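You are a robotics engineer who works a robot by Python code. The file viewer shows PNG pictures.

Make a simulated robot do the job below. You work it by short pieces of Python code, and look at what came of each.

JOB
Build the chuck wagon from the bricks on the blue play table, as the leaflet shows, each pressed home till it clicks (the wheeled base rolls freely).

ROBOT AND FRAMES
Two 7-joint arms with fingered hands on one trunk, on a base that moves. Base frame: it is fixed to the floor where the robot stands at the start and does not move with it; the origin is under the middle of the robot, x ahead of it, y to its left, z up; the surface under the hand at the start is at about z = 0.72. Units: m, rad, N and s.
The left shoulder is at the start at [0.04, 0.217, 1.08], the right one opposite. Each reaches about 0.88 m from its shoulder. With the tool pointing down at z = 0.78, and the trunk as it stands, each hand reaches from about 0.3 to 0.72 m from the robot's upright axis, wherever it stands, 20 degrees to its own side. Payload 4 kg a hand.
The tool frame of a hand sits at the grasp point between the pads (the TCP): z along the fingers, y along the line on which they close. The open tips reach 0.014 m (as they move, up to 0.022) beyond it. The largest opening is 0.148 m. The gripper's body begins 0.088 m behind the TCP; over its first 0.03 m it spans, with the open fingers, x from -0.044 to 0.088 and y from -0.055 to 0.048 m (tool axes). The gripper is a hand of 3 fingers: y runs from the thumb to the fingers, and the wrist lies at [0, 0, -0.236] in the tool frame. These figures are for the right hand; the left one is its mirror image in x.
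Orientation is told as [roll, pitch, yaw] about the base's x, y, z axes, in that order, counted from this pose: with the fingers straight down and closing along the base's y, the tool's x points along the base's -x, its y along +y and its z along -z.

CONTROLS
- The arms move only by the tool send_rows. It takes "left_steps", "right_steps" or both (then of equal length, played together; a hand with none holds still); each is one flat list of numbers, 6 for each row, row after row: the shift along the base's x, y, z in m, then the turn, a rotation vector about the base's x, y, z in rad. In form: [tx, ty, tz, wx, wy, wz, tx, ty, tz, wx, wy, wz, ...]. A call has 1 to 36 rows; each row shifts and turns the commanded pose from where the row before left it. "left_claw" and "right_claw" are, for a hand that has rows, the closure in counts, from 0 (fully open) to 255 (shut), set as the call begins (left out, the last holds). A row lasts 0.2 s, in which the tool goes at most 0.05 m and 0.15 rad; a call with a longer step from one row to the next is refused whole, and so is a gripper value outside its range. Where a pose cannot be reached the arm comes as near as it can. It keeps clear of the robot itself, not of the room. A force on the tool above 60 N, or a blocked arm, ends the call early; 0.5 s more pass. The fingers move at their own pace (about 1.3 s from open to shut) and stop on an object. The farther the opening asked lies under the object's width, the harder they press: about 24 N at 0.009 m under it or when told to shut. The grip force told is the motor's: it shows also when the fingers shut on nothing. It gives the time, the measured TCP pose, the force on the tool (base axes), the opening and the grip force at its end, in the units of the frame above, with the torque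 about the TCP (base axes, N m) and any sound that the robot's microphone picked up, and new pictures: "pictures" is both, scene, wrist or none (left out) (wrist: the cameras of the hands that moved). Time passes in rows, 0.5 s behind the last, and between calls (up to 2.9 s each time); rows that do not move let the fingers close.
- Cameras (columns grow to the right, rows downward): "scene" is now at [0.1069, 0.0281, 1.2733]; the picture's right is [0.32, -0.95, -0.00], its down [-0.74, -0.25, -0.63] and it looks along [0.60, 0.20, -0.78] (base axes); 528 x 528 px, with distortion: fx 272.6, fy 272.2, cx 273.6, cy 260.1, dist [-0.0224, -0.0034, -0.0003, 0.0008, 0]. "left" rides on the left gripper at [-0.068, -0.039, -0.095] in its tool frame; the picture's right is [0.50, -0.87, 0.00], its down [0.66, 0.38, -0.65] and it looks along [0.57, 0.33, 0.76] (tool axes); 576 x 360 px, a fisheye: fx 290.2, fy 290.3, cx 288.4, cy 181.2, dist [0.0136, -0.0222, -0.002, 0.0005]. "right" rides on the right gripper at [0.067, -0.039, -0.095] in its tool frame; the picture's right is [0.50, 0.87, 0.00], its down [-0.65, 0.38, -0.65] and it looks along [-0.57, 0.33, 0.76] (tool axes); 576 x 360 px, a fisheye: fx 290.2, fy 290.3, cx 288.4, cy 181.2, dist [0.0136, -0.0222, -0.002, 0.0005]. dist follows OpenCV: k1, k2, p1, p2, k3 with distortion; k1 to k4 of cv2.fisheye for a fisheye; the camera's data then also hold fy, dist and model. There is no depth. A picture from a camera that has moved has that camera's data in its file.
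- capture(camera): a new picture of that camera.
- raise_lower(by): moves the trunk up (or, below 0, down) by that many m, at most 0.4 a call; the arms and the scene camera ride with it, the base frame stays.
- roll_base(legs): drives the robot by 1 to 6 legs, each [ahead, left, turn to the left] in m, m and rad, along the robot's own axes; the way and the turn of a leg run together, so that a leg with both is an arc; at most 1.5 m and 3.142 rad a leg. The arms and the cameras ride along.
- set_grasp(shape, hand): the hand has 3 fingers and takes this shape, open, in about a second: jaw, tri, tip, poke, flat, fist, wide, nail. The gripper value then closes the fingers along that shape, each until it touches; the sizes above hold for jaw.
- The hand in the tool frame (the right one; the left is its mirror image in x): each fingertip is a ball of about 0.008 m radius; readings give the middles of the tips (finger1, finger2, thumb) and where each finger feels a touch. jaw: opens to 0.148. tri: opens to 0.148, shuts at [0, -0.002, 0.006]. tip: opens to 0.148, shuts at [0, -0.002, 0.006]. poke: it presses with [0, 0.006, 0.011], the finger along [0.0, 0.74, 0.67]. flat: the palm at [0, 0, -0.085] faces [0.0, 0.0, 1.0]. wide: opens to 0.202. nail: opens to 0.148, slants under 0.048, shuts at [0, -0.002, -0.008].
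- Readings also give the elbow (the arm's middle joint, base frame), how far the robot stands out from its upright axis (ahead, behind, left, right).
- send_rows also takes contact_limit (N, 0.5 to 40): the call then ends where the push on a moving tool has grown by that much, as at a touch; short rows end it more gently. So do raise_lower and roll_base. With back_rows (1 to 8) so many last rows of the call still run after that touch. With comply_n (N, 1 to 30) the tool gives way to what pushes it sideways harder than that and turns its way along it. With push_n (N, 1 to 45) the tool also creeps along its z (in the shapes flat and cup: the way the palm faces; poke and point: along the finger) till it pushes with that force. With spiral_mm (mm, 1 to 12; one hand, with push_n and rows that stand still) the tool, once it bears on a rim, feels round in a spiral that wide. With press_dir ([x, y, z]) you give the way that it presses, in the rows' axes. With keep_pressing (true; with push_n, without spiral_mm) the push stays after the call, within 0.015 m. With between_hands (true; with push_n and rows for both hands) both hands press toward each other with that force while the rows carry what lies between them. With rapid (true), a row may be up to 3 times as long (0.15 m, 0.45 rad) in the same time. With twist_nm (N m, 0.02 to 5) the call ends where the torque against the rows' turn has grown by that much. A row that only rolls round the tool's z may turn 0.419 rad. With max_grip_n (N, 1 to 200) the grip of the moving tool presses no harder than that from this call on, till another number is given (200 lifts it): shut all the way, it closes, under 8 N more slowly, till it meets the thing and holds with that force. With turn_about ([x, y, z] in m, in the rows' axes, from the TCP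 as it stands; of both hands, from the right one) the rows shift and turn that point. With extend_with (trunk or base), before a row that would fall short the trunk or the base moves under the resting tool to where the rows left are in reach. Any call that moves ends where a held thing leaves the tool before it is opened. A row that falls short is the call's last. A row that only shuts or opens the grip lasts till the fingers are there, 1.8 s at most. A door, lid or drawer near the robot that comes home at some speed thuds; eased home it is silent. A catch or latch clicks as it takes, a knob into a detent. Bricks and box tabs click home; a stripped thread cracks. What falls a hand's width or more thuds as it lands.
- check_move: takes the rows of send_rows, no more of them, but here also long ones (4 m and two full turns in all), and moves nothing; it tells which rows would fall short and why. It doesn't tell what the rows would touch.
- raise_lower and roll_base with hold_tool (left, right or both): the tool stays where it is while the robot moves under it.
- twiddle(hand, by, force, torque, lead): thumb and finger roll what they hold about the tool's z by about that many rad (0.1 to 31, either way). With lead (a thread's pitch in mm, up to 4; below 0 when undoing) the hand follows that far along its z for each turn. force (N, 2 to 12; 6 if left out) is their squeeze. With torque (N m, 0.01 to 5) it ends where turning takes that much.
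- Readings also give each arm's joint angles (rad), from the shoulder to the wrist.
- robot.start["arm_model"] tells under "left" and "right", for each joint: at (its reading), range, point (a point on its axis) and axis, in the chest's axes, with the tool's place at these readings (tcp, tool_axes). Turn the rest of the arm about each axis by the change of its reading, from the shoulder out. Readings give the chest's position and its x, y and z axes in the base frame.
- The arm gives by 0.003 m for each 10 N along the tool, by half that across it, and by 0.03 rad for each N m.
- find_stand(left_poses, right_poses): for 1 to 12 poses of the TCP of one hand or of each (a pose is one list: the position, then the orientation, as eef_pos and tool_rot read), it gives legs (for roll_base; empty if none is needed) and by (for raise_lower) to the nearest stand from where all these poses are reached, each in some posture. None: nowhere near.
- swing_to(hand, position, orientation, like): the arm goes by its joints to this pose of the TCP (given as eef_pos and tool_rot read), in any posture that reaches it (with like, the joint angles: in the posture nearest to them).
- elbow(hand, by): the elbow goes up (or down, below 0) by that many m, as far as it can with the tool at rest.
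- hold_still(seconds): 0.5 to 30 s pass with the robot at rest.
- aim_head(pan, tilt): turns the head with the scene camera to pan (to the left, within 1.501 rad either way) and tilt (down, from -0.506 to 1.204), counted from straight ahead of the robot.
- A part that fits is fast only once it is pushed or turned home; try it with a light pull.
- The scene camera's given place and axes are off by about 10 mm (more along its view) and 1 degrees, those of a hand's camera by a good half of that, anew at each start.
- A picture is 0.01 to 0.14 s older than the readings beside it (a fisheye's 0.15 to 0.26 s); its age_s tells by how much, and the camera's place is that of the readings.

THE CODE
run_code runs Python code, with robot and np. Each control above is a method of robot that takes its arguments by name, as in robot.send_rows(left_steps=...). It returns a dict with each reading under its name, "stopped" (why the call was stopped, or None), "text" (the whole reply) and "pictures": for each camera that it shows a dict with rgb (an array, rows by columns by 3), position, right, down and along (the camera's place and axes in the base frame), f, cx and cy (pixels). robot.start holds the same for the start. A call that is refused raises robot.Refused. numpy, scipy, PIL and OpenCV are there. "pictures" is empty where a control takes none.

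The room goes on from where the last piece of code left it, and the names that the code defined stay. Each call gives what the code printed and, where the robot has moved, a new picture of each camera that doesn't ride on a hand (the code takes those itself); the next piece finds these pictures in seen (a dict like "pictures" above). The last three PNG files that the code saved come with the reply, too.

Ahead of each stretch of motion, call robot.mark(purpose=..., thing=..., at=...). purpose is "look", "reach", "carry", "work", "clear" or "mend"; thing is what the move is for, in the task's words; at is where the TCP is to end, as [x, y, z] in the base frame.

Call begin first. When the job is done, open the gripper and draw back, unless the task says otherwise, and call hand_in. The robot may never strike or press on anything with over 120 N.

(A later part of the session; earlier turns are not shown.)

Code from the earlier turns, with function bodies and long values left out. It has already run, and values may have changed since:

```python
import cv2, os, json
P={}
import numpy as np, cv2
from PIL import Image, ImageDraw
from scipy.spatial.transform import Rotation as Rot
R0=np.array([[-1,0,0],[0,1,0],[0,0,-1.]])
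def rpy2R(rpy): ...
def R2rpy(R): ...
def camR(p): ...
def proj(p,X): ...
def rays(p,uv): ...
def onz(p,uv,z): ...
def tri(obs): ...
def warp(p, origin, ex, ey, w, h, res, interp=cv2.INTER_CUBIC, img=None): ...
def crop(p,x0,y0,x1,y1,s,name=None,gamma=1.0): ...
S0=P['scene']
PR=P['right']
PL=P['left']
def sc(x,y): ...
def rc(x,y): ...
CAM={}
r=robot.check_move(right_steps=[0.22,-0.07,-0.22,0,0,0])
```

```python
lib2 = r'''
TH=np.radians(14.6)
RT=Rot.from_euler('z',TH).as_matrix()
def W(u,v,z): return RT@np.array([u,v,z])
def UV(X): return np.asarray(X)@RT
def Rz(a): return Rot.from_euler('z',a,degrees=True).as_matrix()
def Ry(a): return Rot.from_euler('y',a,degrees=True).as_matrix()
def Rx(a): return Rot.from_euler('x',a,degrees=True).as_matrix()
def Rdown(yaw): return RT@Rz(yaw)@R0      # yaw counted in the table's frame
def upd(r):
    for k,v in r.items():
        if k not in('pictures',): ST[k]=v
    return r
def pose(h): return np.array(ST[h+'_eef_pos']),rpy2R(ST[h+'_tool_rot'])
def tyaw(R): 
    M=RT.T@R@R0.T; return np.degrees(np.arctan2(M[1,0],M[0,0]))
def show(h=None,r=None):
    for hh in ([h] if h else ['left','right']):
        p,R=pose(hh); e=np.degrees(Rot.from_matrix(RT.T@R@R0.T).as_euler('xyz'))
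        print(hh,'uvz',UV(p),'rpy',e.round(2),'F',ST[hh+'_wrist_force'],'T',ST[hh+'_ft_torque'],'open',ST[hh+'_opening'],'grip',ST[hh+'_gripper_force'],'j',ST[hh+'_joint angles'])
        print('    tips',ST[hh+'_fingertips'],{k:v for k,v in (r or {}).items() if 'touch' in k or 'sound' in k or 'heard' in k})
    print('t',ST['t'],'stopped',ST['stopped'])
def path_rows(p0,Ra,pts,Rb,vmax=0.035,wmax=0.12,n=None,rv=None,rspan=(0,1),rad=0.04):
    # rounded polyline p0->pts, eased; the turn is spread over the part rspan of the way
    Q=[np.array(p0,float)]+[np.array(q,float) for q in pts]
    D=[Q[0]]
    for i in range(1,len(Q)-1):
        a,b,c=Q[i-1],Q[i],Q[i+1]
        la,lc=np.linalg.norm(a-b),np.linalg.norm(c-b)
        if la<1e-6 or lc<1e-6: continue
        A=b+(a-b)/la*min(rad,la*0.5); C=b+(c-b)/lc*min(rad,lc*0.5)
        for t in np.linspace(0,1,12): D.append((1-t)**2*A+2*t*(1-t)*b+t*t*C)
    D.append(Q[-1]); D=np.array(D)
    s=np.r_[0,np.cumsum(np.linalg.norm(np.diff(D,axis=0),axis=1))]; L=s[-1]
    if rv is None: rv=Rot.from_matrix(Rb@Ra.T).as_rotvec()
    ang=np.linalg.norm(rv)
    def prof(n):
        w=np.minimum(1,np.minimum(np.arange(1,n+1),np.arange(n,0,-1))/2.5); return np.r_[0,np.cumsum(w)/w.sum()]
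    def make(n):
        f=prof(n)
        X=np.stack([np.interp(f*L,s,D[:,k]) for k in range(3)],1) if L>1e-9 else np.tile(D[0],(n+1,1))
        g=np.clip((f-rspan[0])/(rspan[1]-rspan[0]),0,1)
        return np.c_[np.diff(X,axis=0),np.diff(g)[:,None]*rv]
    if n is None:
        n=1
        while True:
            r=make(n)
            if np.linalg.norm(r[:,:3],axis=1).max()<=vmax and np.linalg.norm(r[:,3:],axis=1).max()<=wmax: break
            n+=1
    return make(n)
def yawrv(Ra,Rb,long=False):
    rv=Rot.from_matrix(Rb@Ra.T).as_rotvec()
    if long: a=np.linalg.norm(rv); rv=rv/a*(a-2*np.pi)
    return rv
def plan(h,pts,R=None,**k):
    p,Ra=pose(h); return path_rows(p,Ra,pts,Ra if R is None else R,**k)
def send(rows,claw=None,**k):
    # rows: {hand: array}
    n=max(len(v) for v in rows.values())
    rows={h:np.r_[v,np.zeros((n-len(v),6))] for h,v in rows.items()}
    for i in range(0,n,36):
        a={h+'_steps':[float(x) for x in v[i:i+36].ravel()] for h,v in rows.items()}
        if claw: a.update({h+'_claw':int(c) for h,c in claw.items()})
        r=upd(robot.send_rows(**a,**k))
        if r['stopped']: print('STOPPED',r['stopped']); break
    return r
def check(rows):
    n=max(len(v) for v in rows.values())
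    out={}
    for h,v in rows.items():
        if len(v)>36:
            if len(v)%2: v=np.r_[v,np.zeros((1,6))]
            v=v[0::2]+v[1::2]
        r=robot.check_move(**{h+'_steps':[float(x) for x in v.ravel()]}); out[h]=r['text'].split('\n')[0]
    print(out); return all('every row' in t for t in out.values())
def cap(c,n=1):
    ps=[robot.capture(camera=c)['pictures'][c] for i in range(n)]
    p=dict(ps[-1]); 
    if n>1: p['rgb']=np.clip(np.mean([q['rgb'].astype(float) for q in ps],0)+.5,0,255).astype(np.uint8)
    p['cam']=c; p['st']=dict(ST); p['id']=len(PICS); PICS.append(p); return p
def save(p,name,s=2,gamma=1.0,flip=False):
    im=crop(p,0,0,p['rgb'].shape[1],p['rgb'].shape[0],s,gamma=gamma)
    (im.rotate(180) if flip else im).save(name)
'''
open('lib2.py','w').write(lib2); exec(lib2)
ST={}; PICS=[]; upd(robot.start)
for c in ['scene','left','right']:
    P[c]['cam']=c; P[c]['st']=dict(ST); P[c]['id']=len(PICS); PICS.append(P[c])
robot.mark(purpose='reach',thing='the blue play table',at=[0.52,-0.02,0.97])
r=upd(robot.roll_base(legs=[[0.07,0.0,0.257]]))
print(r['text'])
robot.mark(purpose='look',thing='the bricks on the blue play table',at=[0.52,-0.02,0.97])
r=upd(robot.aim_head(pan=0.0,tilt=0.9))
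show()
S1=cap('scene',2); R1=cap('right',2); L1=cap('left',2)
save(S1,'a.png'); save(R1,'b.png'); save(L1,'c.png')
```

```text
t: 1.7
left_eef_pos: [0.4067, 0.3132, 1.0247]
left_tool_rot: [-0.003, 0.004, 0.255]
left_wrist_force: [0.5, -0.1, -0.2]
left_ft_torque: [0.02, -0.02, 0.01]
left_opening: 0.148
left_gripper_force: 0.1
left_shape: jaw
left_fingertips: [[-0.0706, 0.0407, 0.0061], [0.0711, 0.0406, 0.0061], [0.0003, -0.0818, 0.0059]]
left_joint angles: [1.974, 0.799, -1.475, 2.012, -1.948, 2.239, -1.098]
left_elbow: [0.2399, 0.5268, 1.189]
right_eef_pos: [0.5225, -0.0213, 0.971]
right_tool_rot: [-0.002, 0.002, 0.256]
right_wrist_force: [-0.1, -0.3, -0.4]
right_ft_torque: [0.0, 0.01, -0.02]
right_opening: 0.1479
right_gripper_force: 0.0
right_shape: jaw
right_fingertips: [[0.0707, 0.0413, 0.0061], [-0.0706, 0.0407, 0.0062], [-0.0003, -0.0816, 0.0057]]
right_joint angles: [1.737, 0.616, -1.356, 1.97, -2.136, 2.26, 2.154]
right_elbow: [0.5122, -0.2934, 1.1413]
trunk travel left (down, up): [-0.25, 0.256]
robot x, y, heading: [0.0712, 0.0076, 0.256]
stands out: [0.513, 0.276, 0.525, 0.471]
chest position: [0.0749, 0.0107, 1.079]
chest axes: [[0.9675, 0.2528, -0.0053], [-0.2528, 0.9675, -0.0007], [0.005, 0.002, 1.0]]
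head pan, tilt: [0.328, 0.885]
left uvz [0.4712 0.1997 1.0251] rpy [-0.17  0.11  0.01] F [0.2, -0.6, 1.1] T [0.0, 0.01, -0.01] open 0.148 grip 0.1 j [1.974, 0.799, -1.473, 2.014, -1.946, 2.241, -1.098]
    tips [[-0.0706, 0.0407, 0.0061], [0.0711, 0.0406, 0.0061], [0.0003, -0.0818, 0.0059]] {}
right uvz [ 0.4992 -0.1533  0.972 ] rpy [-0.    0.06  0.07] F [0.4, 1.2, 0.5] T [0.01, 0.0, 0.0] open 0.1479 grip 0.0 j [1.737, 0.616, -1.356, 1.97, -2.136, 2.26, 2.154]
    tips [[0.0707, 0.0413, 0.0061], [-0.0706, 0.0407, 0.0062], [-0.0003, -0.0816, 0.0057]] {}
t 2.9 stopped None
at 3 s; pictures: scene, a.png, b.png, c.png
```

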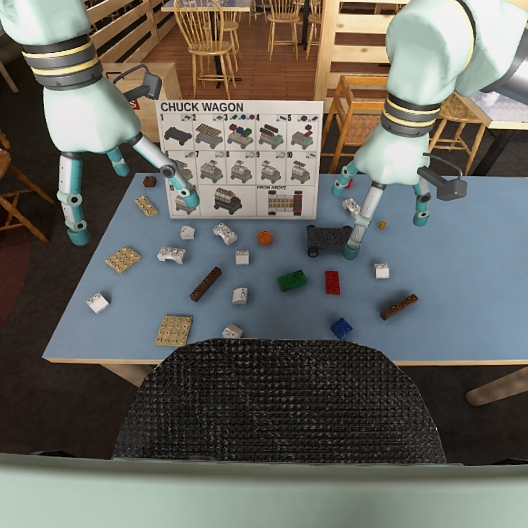

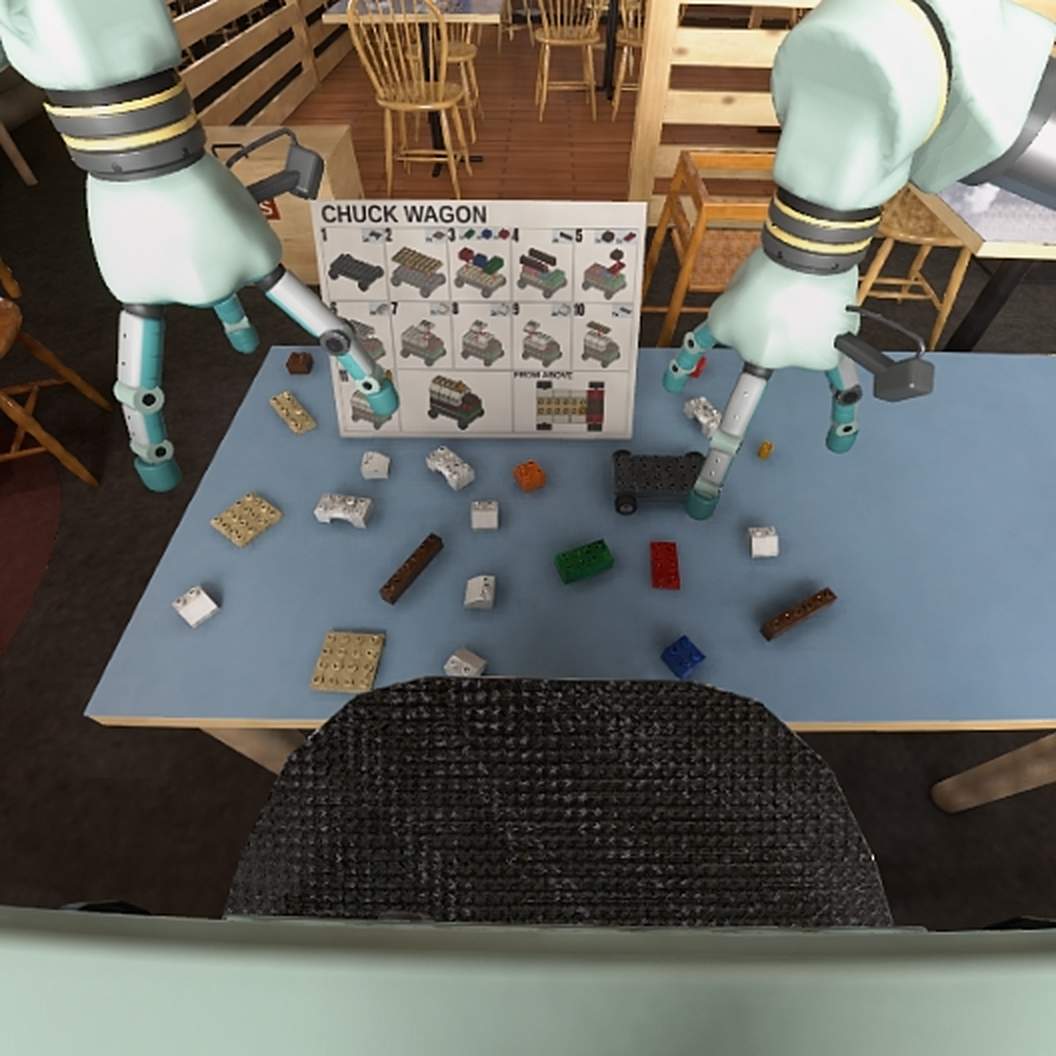

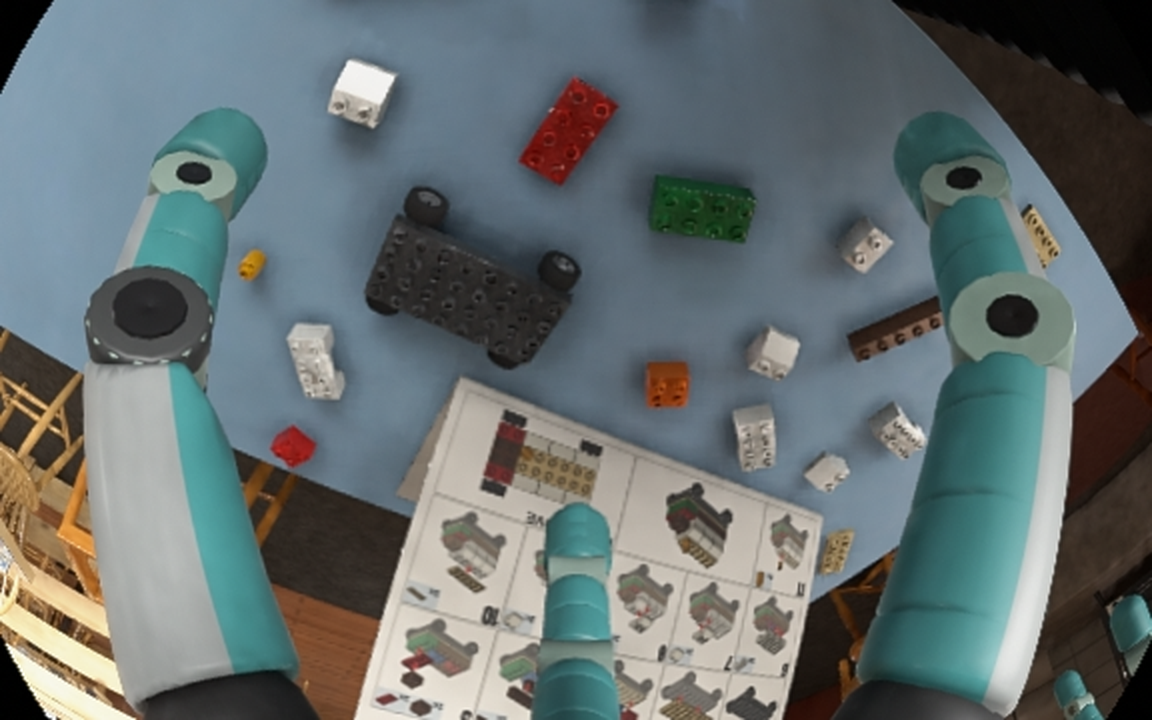

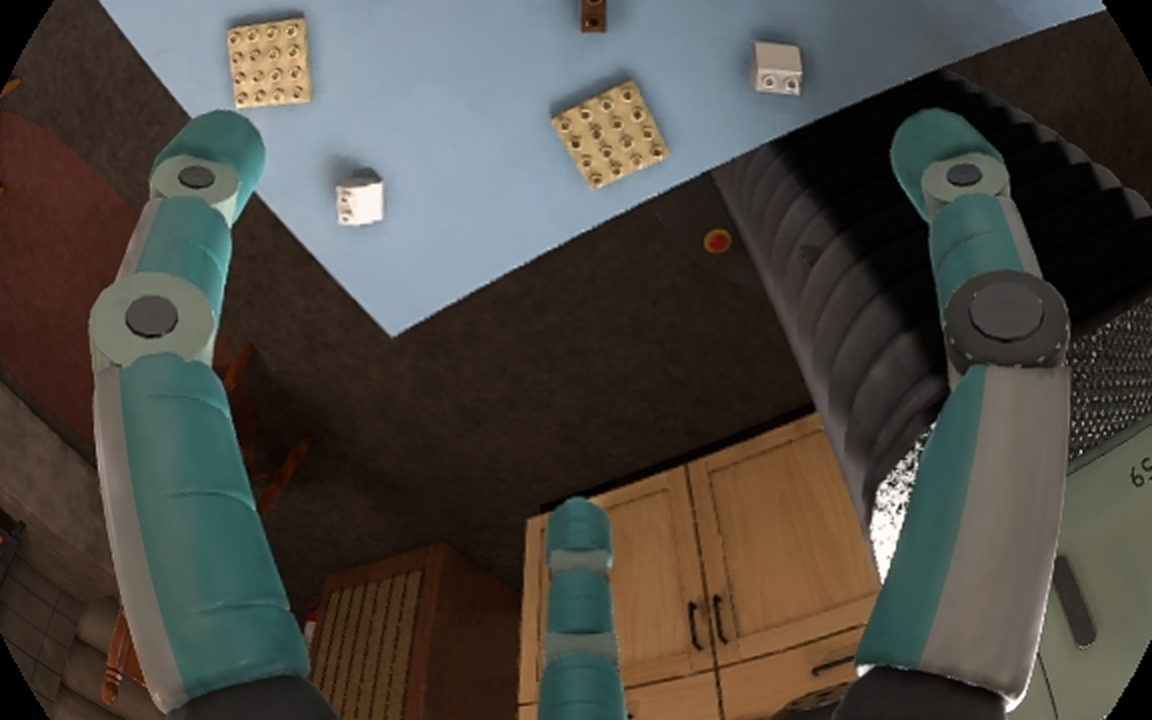

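```python
def h2(x,y): return ((x+.5)/2-.5,(y+.5)/2-.5)
for n,obs in [('br',[(S1,h2(632,438)),(R1,h2(461,378))]),('bl',[(S1,h2(340,437)),(R1,h2(822,517))]),('grid',[(S1,h2(513,369)),(R1,h2(615,545))]),('grid2',[(S1,h2(633,371)),(R1,h2(434,494))]),('brR',[(PR,(302,248)),(R1,h2(461,378))]),('yellowR',[(PR,(208.5,225)),(R1,h2(251,265))])]:
    X,e=tri(obs); print(n,UV(X),e)
print(UV(onz(S1,[h2(632,438),h2(340,437)],0.725)))
def campose(h,C,pitch,yaw=None):
    # tool pose that puts the camera at C, looking along +u, tool tipped by pitch
    y=-30.1 if h=='right' else 0
    R=RT@Ry(-pitch)@Rz(y)@R0
    t={'right':np.array([0.067,-0.039,-0.095]),'left':np.array([-0.068,-0.039,-0.095])}[h]
    return C-R@t,R
n_=np.array([np.cos(np.radians(30)),0,-np.sin(np.radians(30))]); s_=np.array([0.5,0,0.866])
C=np.array([0.735,0.115,0.743])+s_*0.165-n_*0.195
pA,RA=campose('right',W(*C),37); print(C,UV(pA),UV(pA+RA@np.array([0,0,-0.236])))
rows={'right':plan('right',[pA],RA),'left':plan('left',[W(0.42,0.34,0.93)],Rdown(0))}
check(rows); print([len(v) for v in rows.values()])
crop(S1,150,95,330,225,6,'a.png')
```

```text
br [ 0.7185 -0.1237  0.7611] [array([0.3, 1.5]), array([-0.5,  2.8])]
bl [0.7307 0.2769 0.7501] [array([0.3, 2. ]), array([-0.6,  2.5])]
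grid [0.7714 0.0362 0.8275] [array([0. , 3.5]), array([-1.6,  5.3])]
grid2 [ 0.7574 -0.1179  0.8393] [array([-0.2,  2.1]), array([-1.4,  3.6])]
brR [ 0.7443 -0.1183  0.7278] [array([ 0.2, -0.1]), array([-0.3,  0.1])]
yellowR [ 0.7165 -0.302   0.7351] [array([ 0.3, -0.2]), array([-0.4,  0.2])]
[[ 0.7628 -0.1315  0.725 ]
 [ 0.7654  0.2937  0.725 ]]
[0.6486 0.115  0.9834] [0.7677 0.1151 0.9542] [0.6257 0.1151 1.1427]
{'right': 'every row is in reach', 'left': 'every row is in reach'}
[13, 7]
at 3 s; pictures: scene, a.png
```

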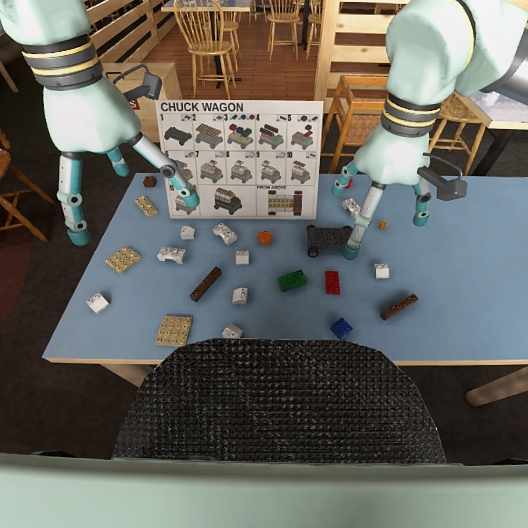

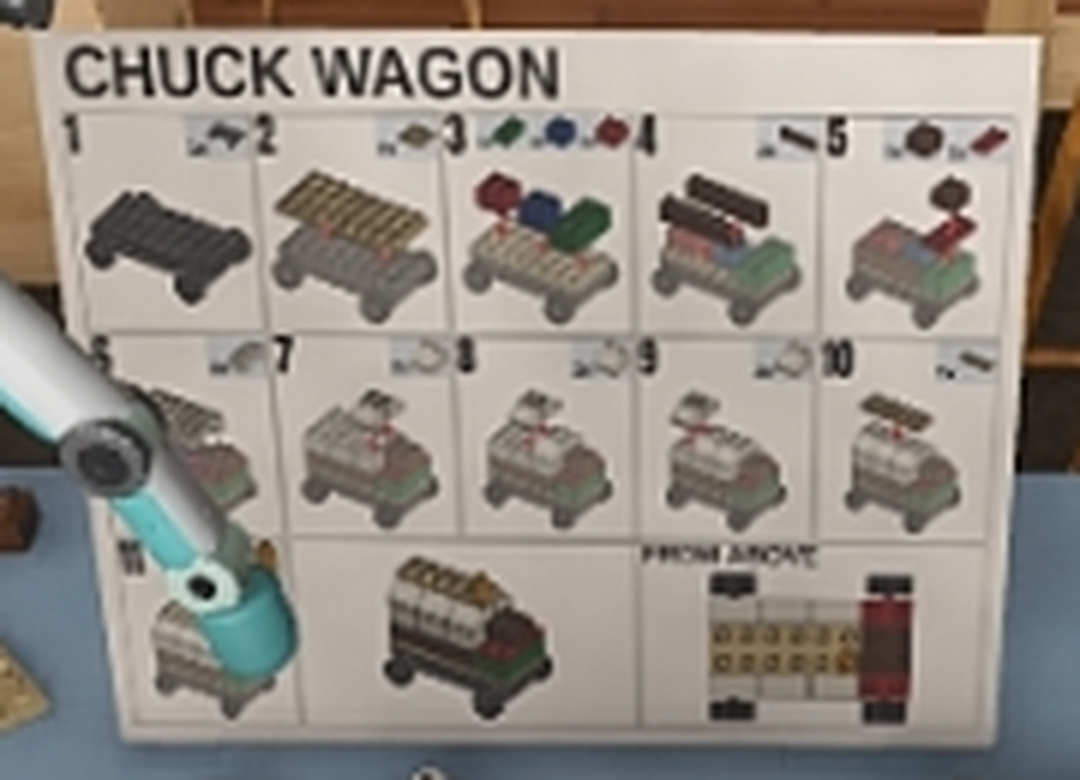

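```python
rr=rays(S1,[h2(311,200),h2(646,202)]); 
for d in np.arange(0.7,0.86,0.02):
    X=UV(S1['position']+rr*(d/(rr@W(1,0,0)))[:,None]); 
    if abs(np.linalg.norm(X[0]-X[1])-0.425)<0.012: print(X,np.linalg.norm(X[0]-X[1]))
rows={'right':plan('right',[pA],RA),'left':plan('left',[W(0.43,0.27,0.88)],Rdown(0),n=13)}
if check(rows):
    robot.mark(purpose='look',thing='the leaflet',at=pA.tolist())
    r=send(rows,claw={'left':80}); show(r=r)
    RA1=cap('right',4); L2=cap('left',2)
    save(RA1,'a.png',flip=True); save(L2,'b.png')
```

```text
[[ 0.9204  0.2906  0.9877]
 [ 0.9204 -0.1334  0.9835]] 0.42406044738704335
[[ 0.9404  0.2987  0.9801]
 [ 0.9404 -0.1368  0.9757]] 0.435521540559666
{'right': 'every row is in reach', 'left': 'every row is in reach'}
left uvz [0.4292 0.2689 0.8811] rpy [-0.17  0.11  0.01] F [0.6, 0.0, -0.1] T [0.02, -0.02, 0.04] open 0.1009 grip 0.1 j [1.681, 1.096, -1.55, 2.318, -2.11, 1.986, -1.0]
    tips [[-0.0507, 0.0291, 0.0051], [0.0513, 0.0293, 0.0063], [-0.0003, -0.0588, 0.0061]] {}
right uvz [0.7669 0.1146 0.9533] rpy [ 20.51 -31.23 -35.63] F [0.5, -0.4, 0.2] T [0.0, 0.03, 0.0] open 0.1479 grip 0.1 j [1.667, -0.229, -1.494, 0.819, -2.588, 1.616, 2.697]
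    tips [[0.0707, 0.0413, 0.0061], [-0.0706, 0.0407, 0.0062], [-0.0003, -0.0816, 0.0057]] {}
t 7.1 stopped None
at 7 s; pictures: scene, a.png, b.png
```

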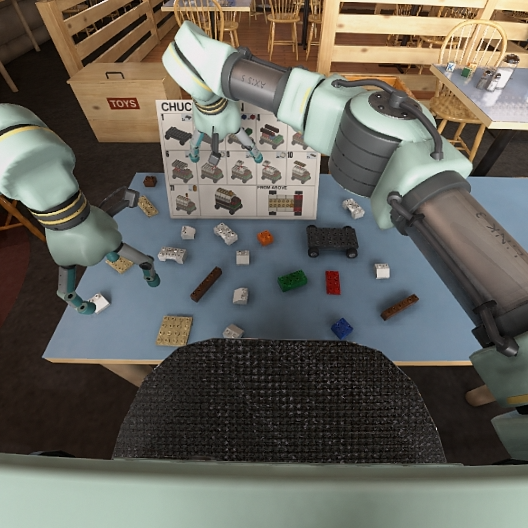

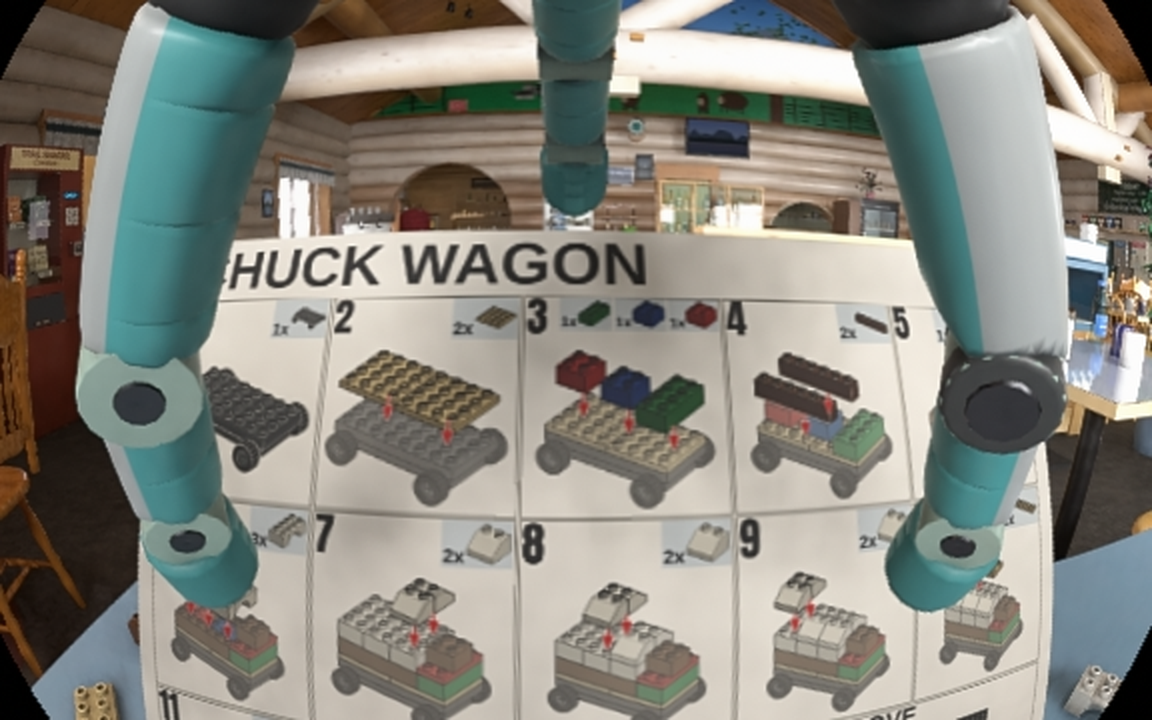

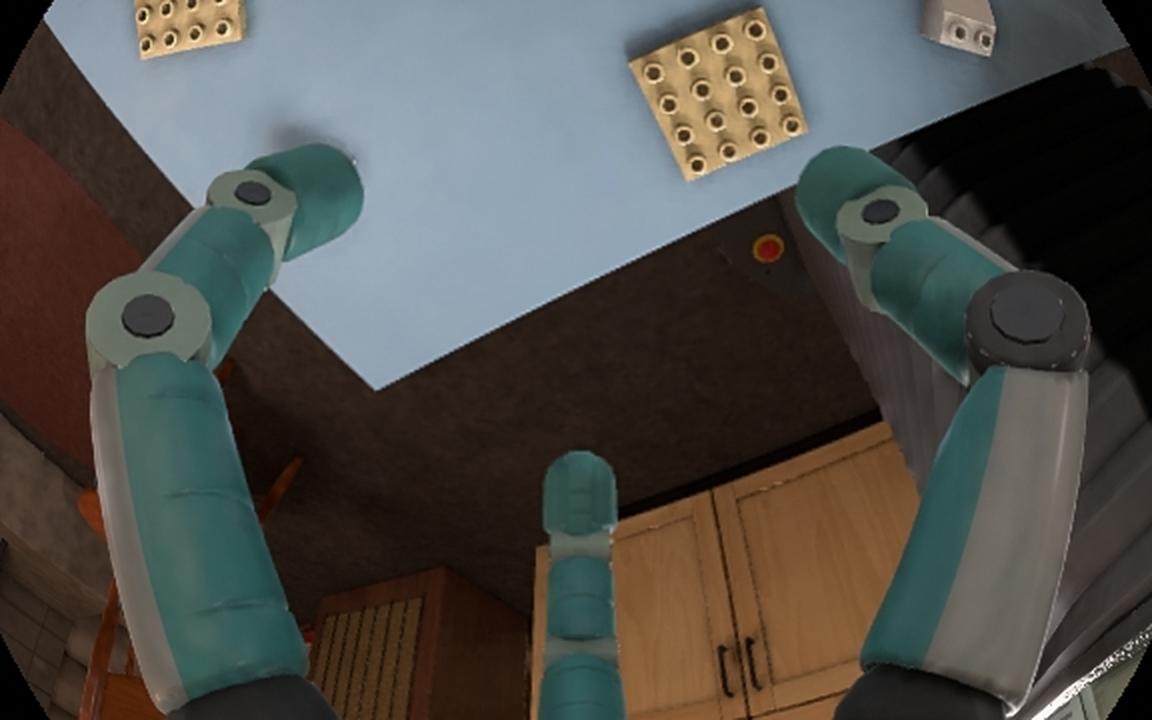

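```python
A=RA1['rgb'][::-1,::-1]
crop(A,255,145,365,260,9,'a.png',gamma=0.8)
crop(A,355,145,465,260,9,'b.png',gamma=0.8)
crop(A,75,250,270,360,7,'c.png',gamma=0.8)
```

```text
at 7 s; pictures: a.png, b.png, c.png
```

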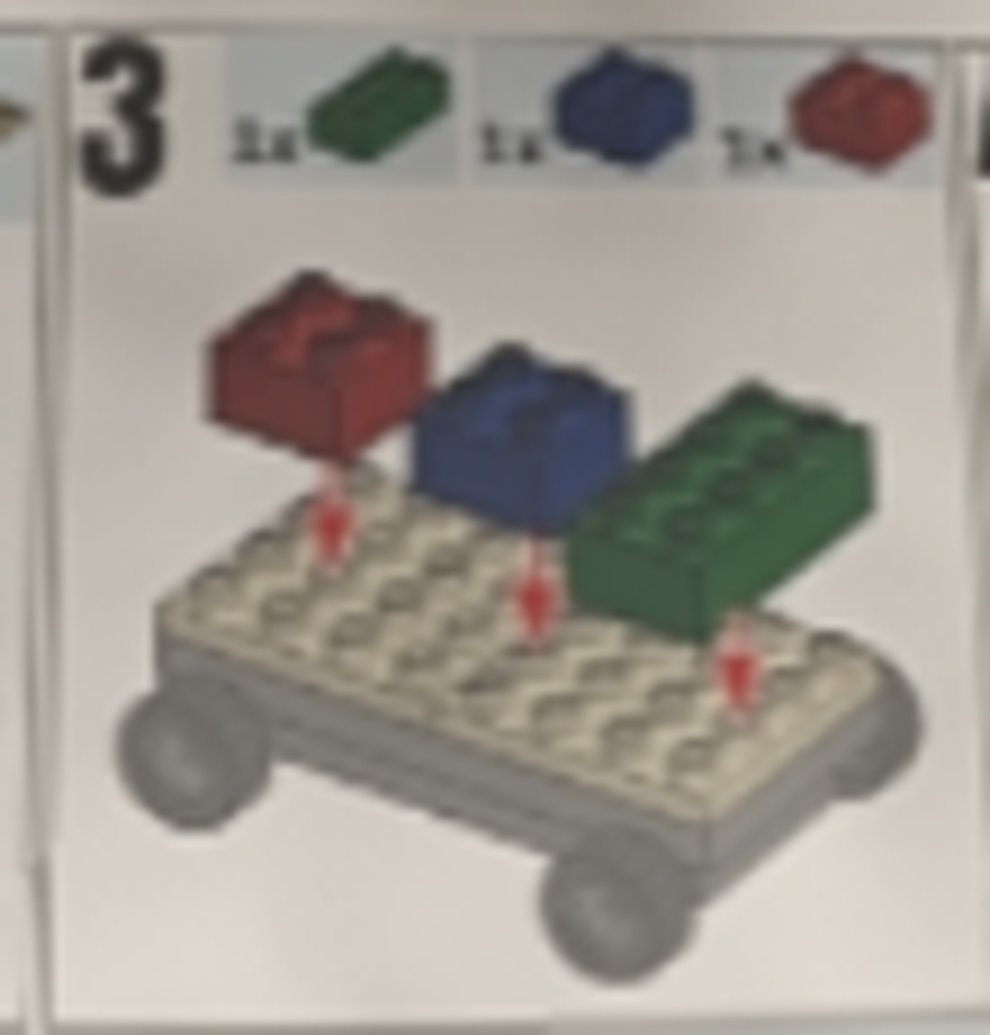

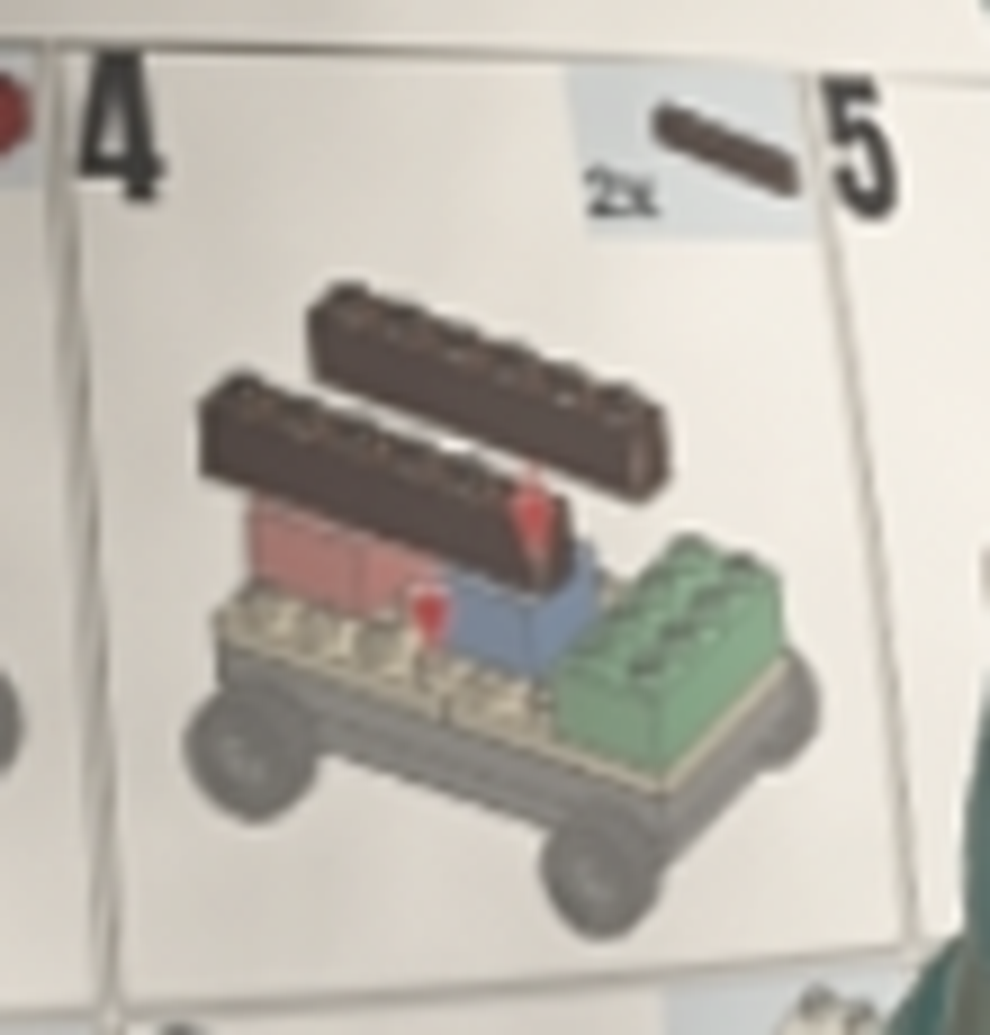

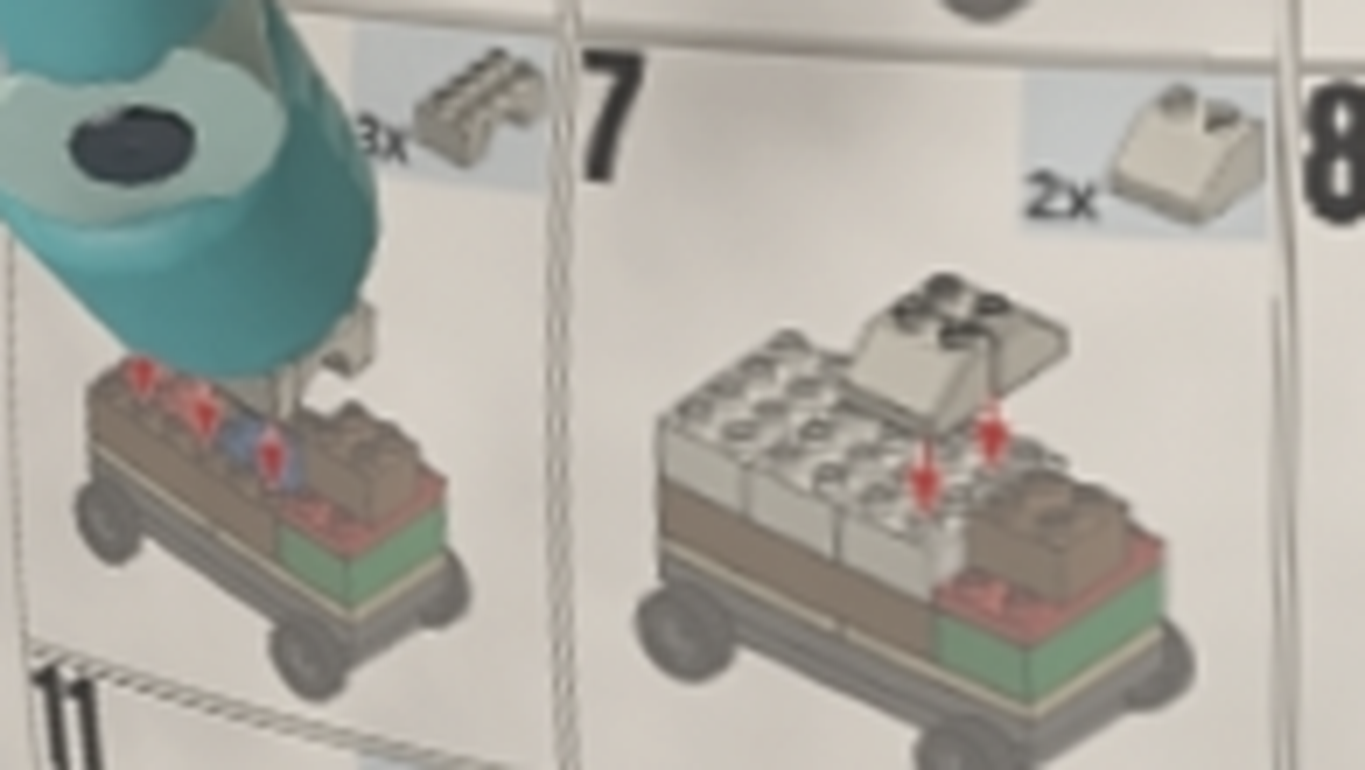

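```python
S2=cap('scene',3)
def ortho(p,z,u0,u1,v0,v1,res,name=None,grid=None,gamma=1.0,ret=False):
    w=int((v1-v0)/res); h=int((u1-u0)/res)
    a=warp(p,W(u1,v1,z),W(0,-1,0),W(-1,0,0),w,h,res)
    if gamma!=1: a=(255*(a/255.)**gamma).astype(np.uint8)
    a=np.ascontiguousarray(a)
    if grid:
        for u in np.arange(np.ceil(u0/grid)*grid,u1,grid):
            y=int(round((u1-u)/res)); cv2.line(a,(0,y),(12,y),(255,255,0),1); cv2.putText(a,'%.3f'%u,(14,y+4),0,0.4,(255,255,0),1)
            for v in np.arange(np.ceil(v0/grid)*grid,v1,grid):
                cv2.drawMarker(a,(int(round((v1-v)/res)),y),(255,255,0),cv2.MARKER_CROSS,5,1)
        for v in np.arange(np.ceil(v0/grid)*grid,v1,grid):
            x=int(round((v1-v)/res)); cv2.putText(a,'%.3f'%v,(x-20,12),0,0.4,(255,255,0),1)
    if name: Image.fromarray(a).save(name)
    if ret: return a
ortho(S2,0.735,0.33,1.0,-0.45,0.55,0.0008,'a.png',grid=0.1)
crop(L2,305,0,415,100,9,'b.png')
crop(A,265,255,470,360,6,'c.png',gamma=0.8)
```

```text
at 7 s; pictures: a.png, b.png, c.png
```

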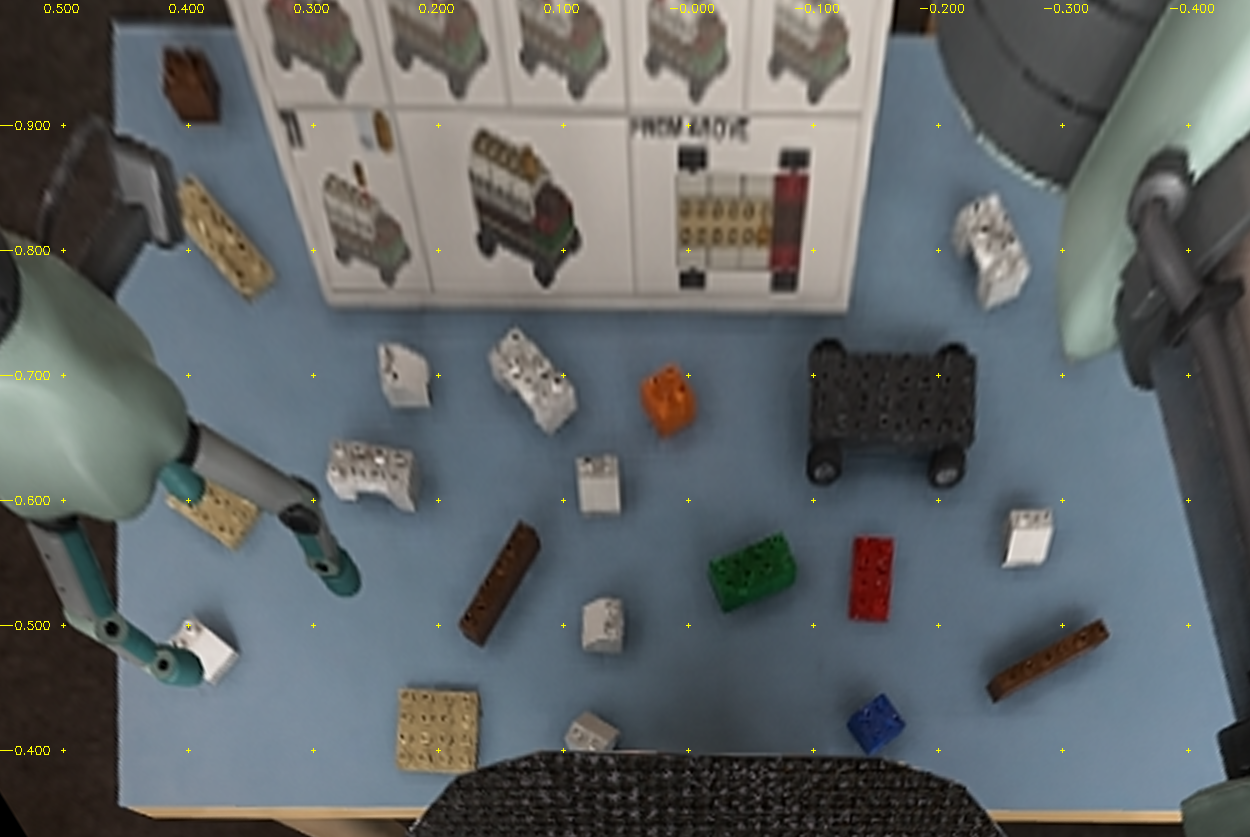

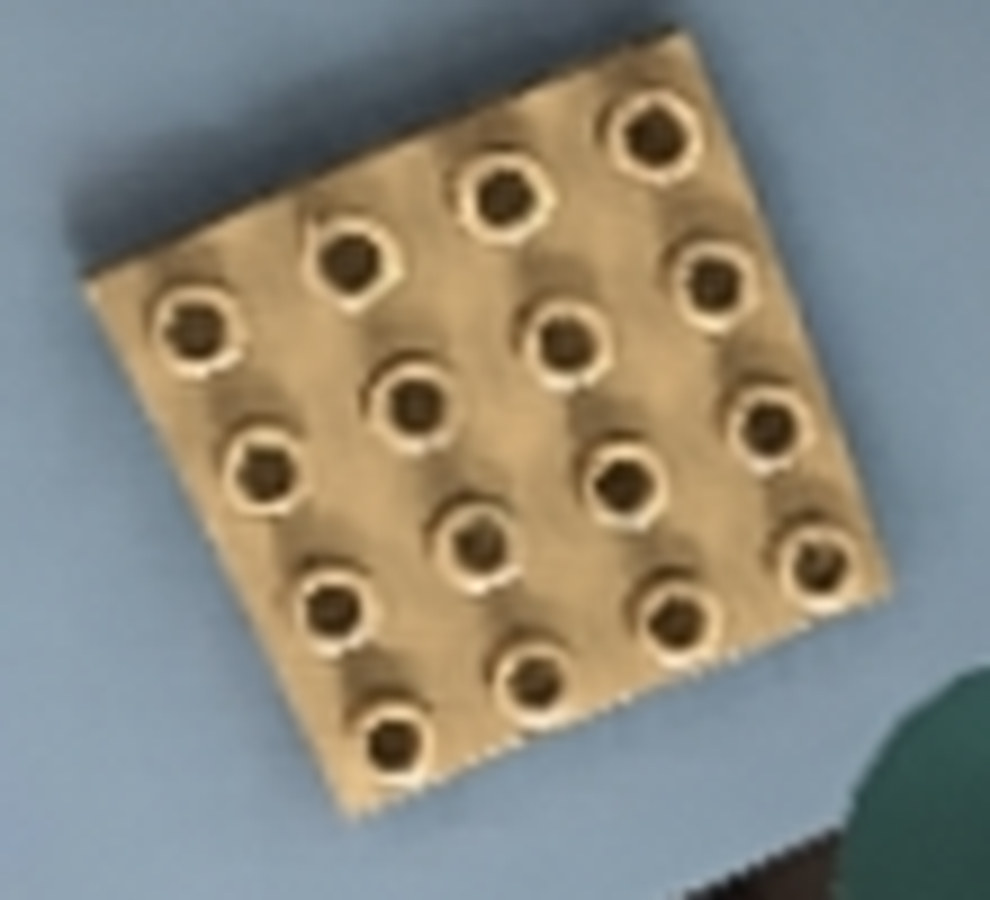

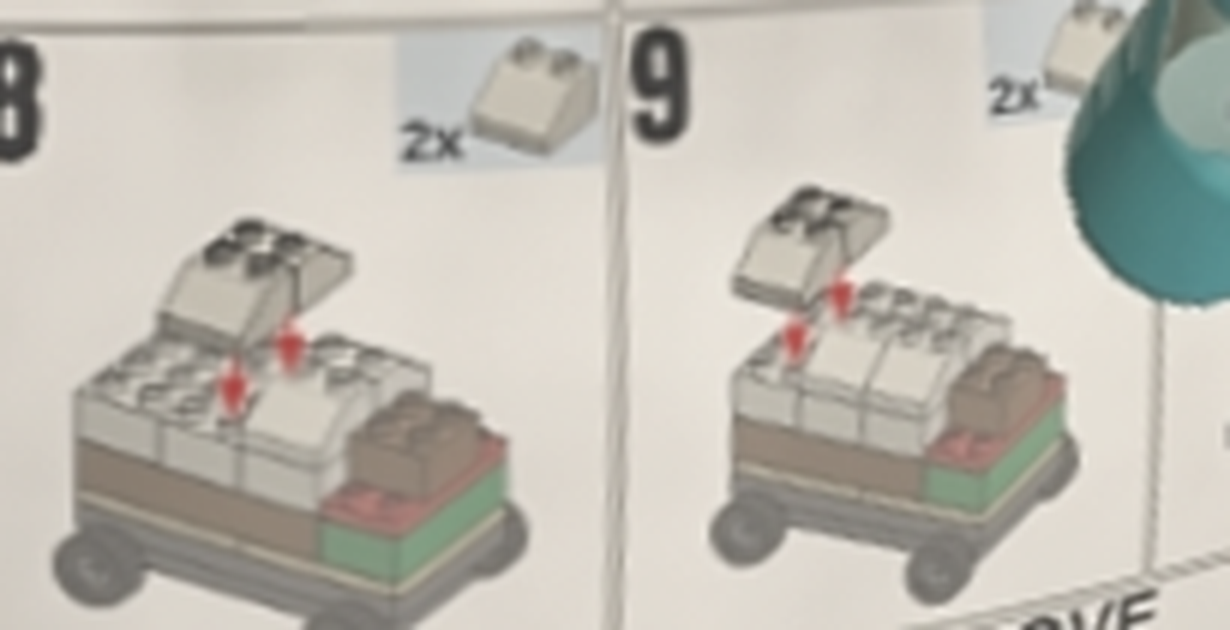

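```python
NOM={'right':(np.array([0.067,-0.039,-0.095]),np.array([[0.50,0.866,0],[-0.655,0.378,-0.654],[-0.566,0.327,0.756]]).T),
     'left':(np.array([-0.068,-0.039,-0.095]),np.array([[0.50,-0.866,0],[0.655,0.378,-0.654],[0.566,0.327,0.756]]).T)}
def orth(M):
    U,S,Vt=np.linalg.svd(M); return U@Vt
NOM={h:(t,orth(M)) for h,(t,M) in NOM.items()}
for p in PICS:
    if p['cam']!='scene':
        h=p['cam']; R=rpy2R(p['st'][h+'_tool_rot']); t=np.array(p['st'][h+'_eef_pos'])
        print(h,R.T@(p['position']-t),Rot.from_matrix(NOM[h][1].T@R.T@camR(p)).as_rotvec())
def toolcam(p,mount):
    q=dict(p); t,M=mount; q['position']=t; q['right'],q['down'],q['along']=M.T; return q
def ballcirc(q,c,r,n=40):
    d=c-q['position']; L=np.linalg.norm(d); d=d/L; a=np.cross(d,[0,0,1.]); a/=np.linalg.norm(a); b=np.cross(d,a)
    s=r/L; t=np.linspace(0,2*np.pi,n)
    return proj(q,q['position']+L*(d*np.sqrt(1-s*s)+s*(np.outer(np.cos(t),a)+np.outer(np.sin(t),b))))
def tipsheet(ps,mounts,name,s=5,hw=36):
    rowsim=[]
    for p in ps:
        h=p['cam']; q=toolcam(p,mounts[h]); ims=[]
        for c in p['st'][h+'_fingertips']:
            c=np.array(c); uv=proj(q,c)[0]; x0,y0=int(uv[0])-hw,int(uv[1])-hw
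            im=crop(p,x0,y0,x0+2*hw,y0+2*hw,s,gamma=0.7); d=ImageDraw.Draw(im)
            for x,y in (ballcirc(q,c,0.008)-[x0,y0]+.5)*s: d.ellipse([x-1,y-1,x+1,y+1],fill='red')
            d.text((2,2),f'{x0},{y0}',fill='yellow'); ims.append(np.array(im))
        rowsim.append(np.hstack(ims))
    Image.fromarray(np.vstack(rowsim)).save(name)
tipsheet([R1,L1,L2],NOM,'a.png')
```

```text
left [-0.0679 -0.0411 -0.0938] [ 0.001  -0.001  -0.0002]
right [ 0.0655 -0.039  -0.0946] [-0.0004  0.0011 -0.001 ]
right [ 0.0664 -0.0381 -0.0921] [ 0.0001 -0.0001  0.0005]
left [-0.0689 -0.0408 -0.0938] [ 0.0005 -0.0003 -0.0006]
right [ 0.0668 -0.0383 -0.095 ] [-0.0004  0.0005 -0.0026]
left [-0.0684 -0.0391 -0.0946] [ 0.0007  0.0011 -0.    ]
at 7 s; pictures: a.png
```

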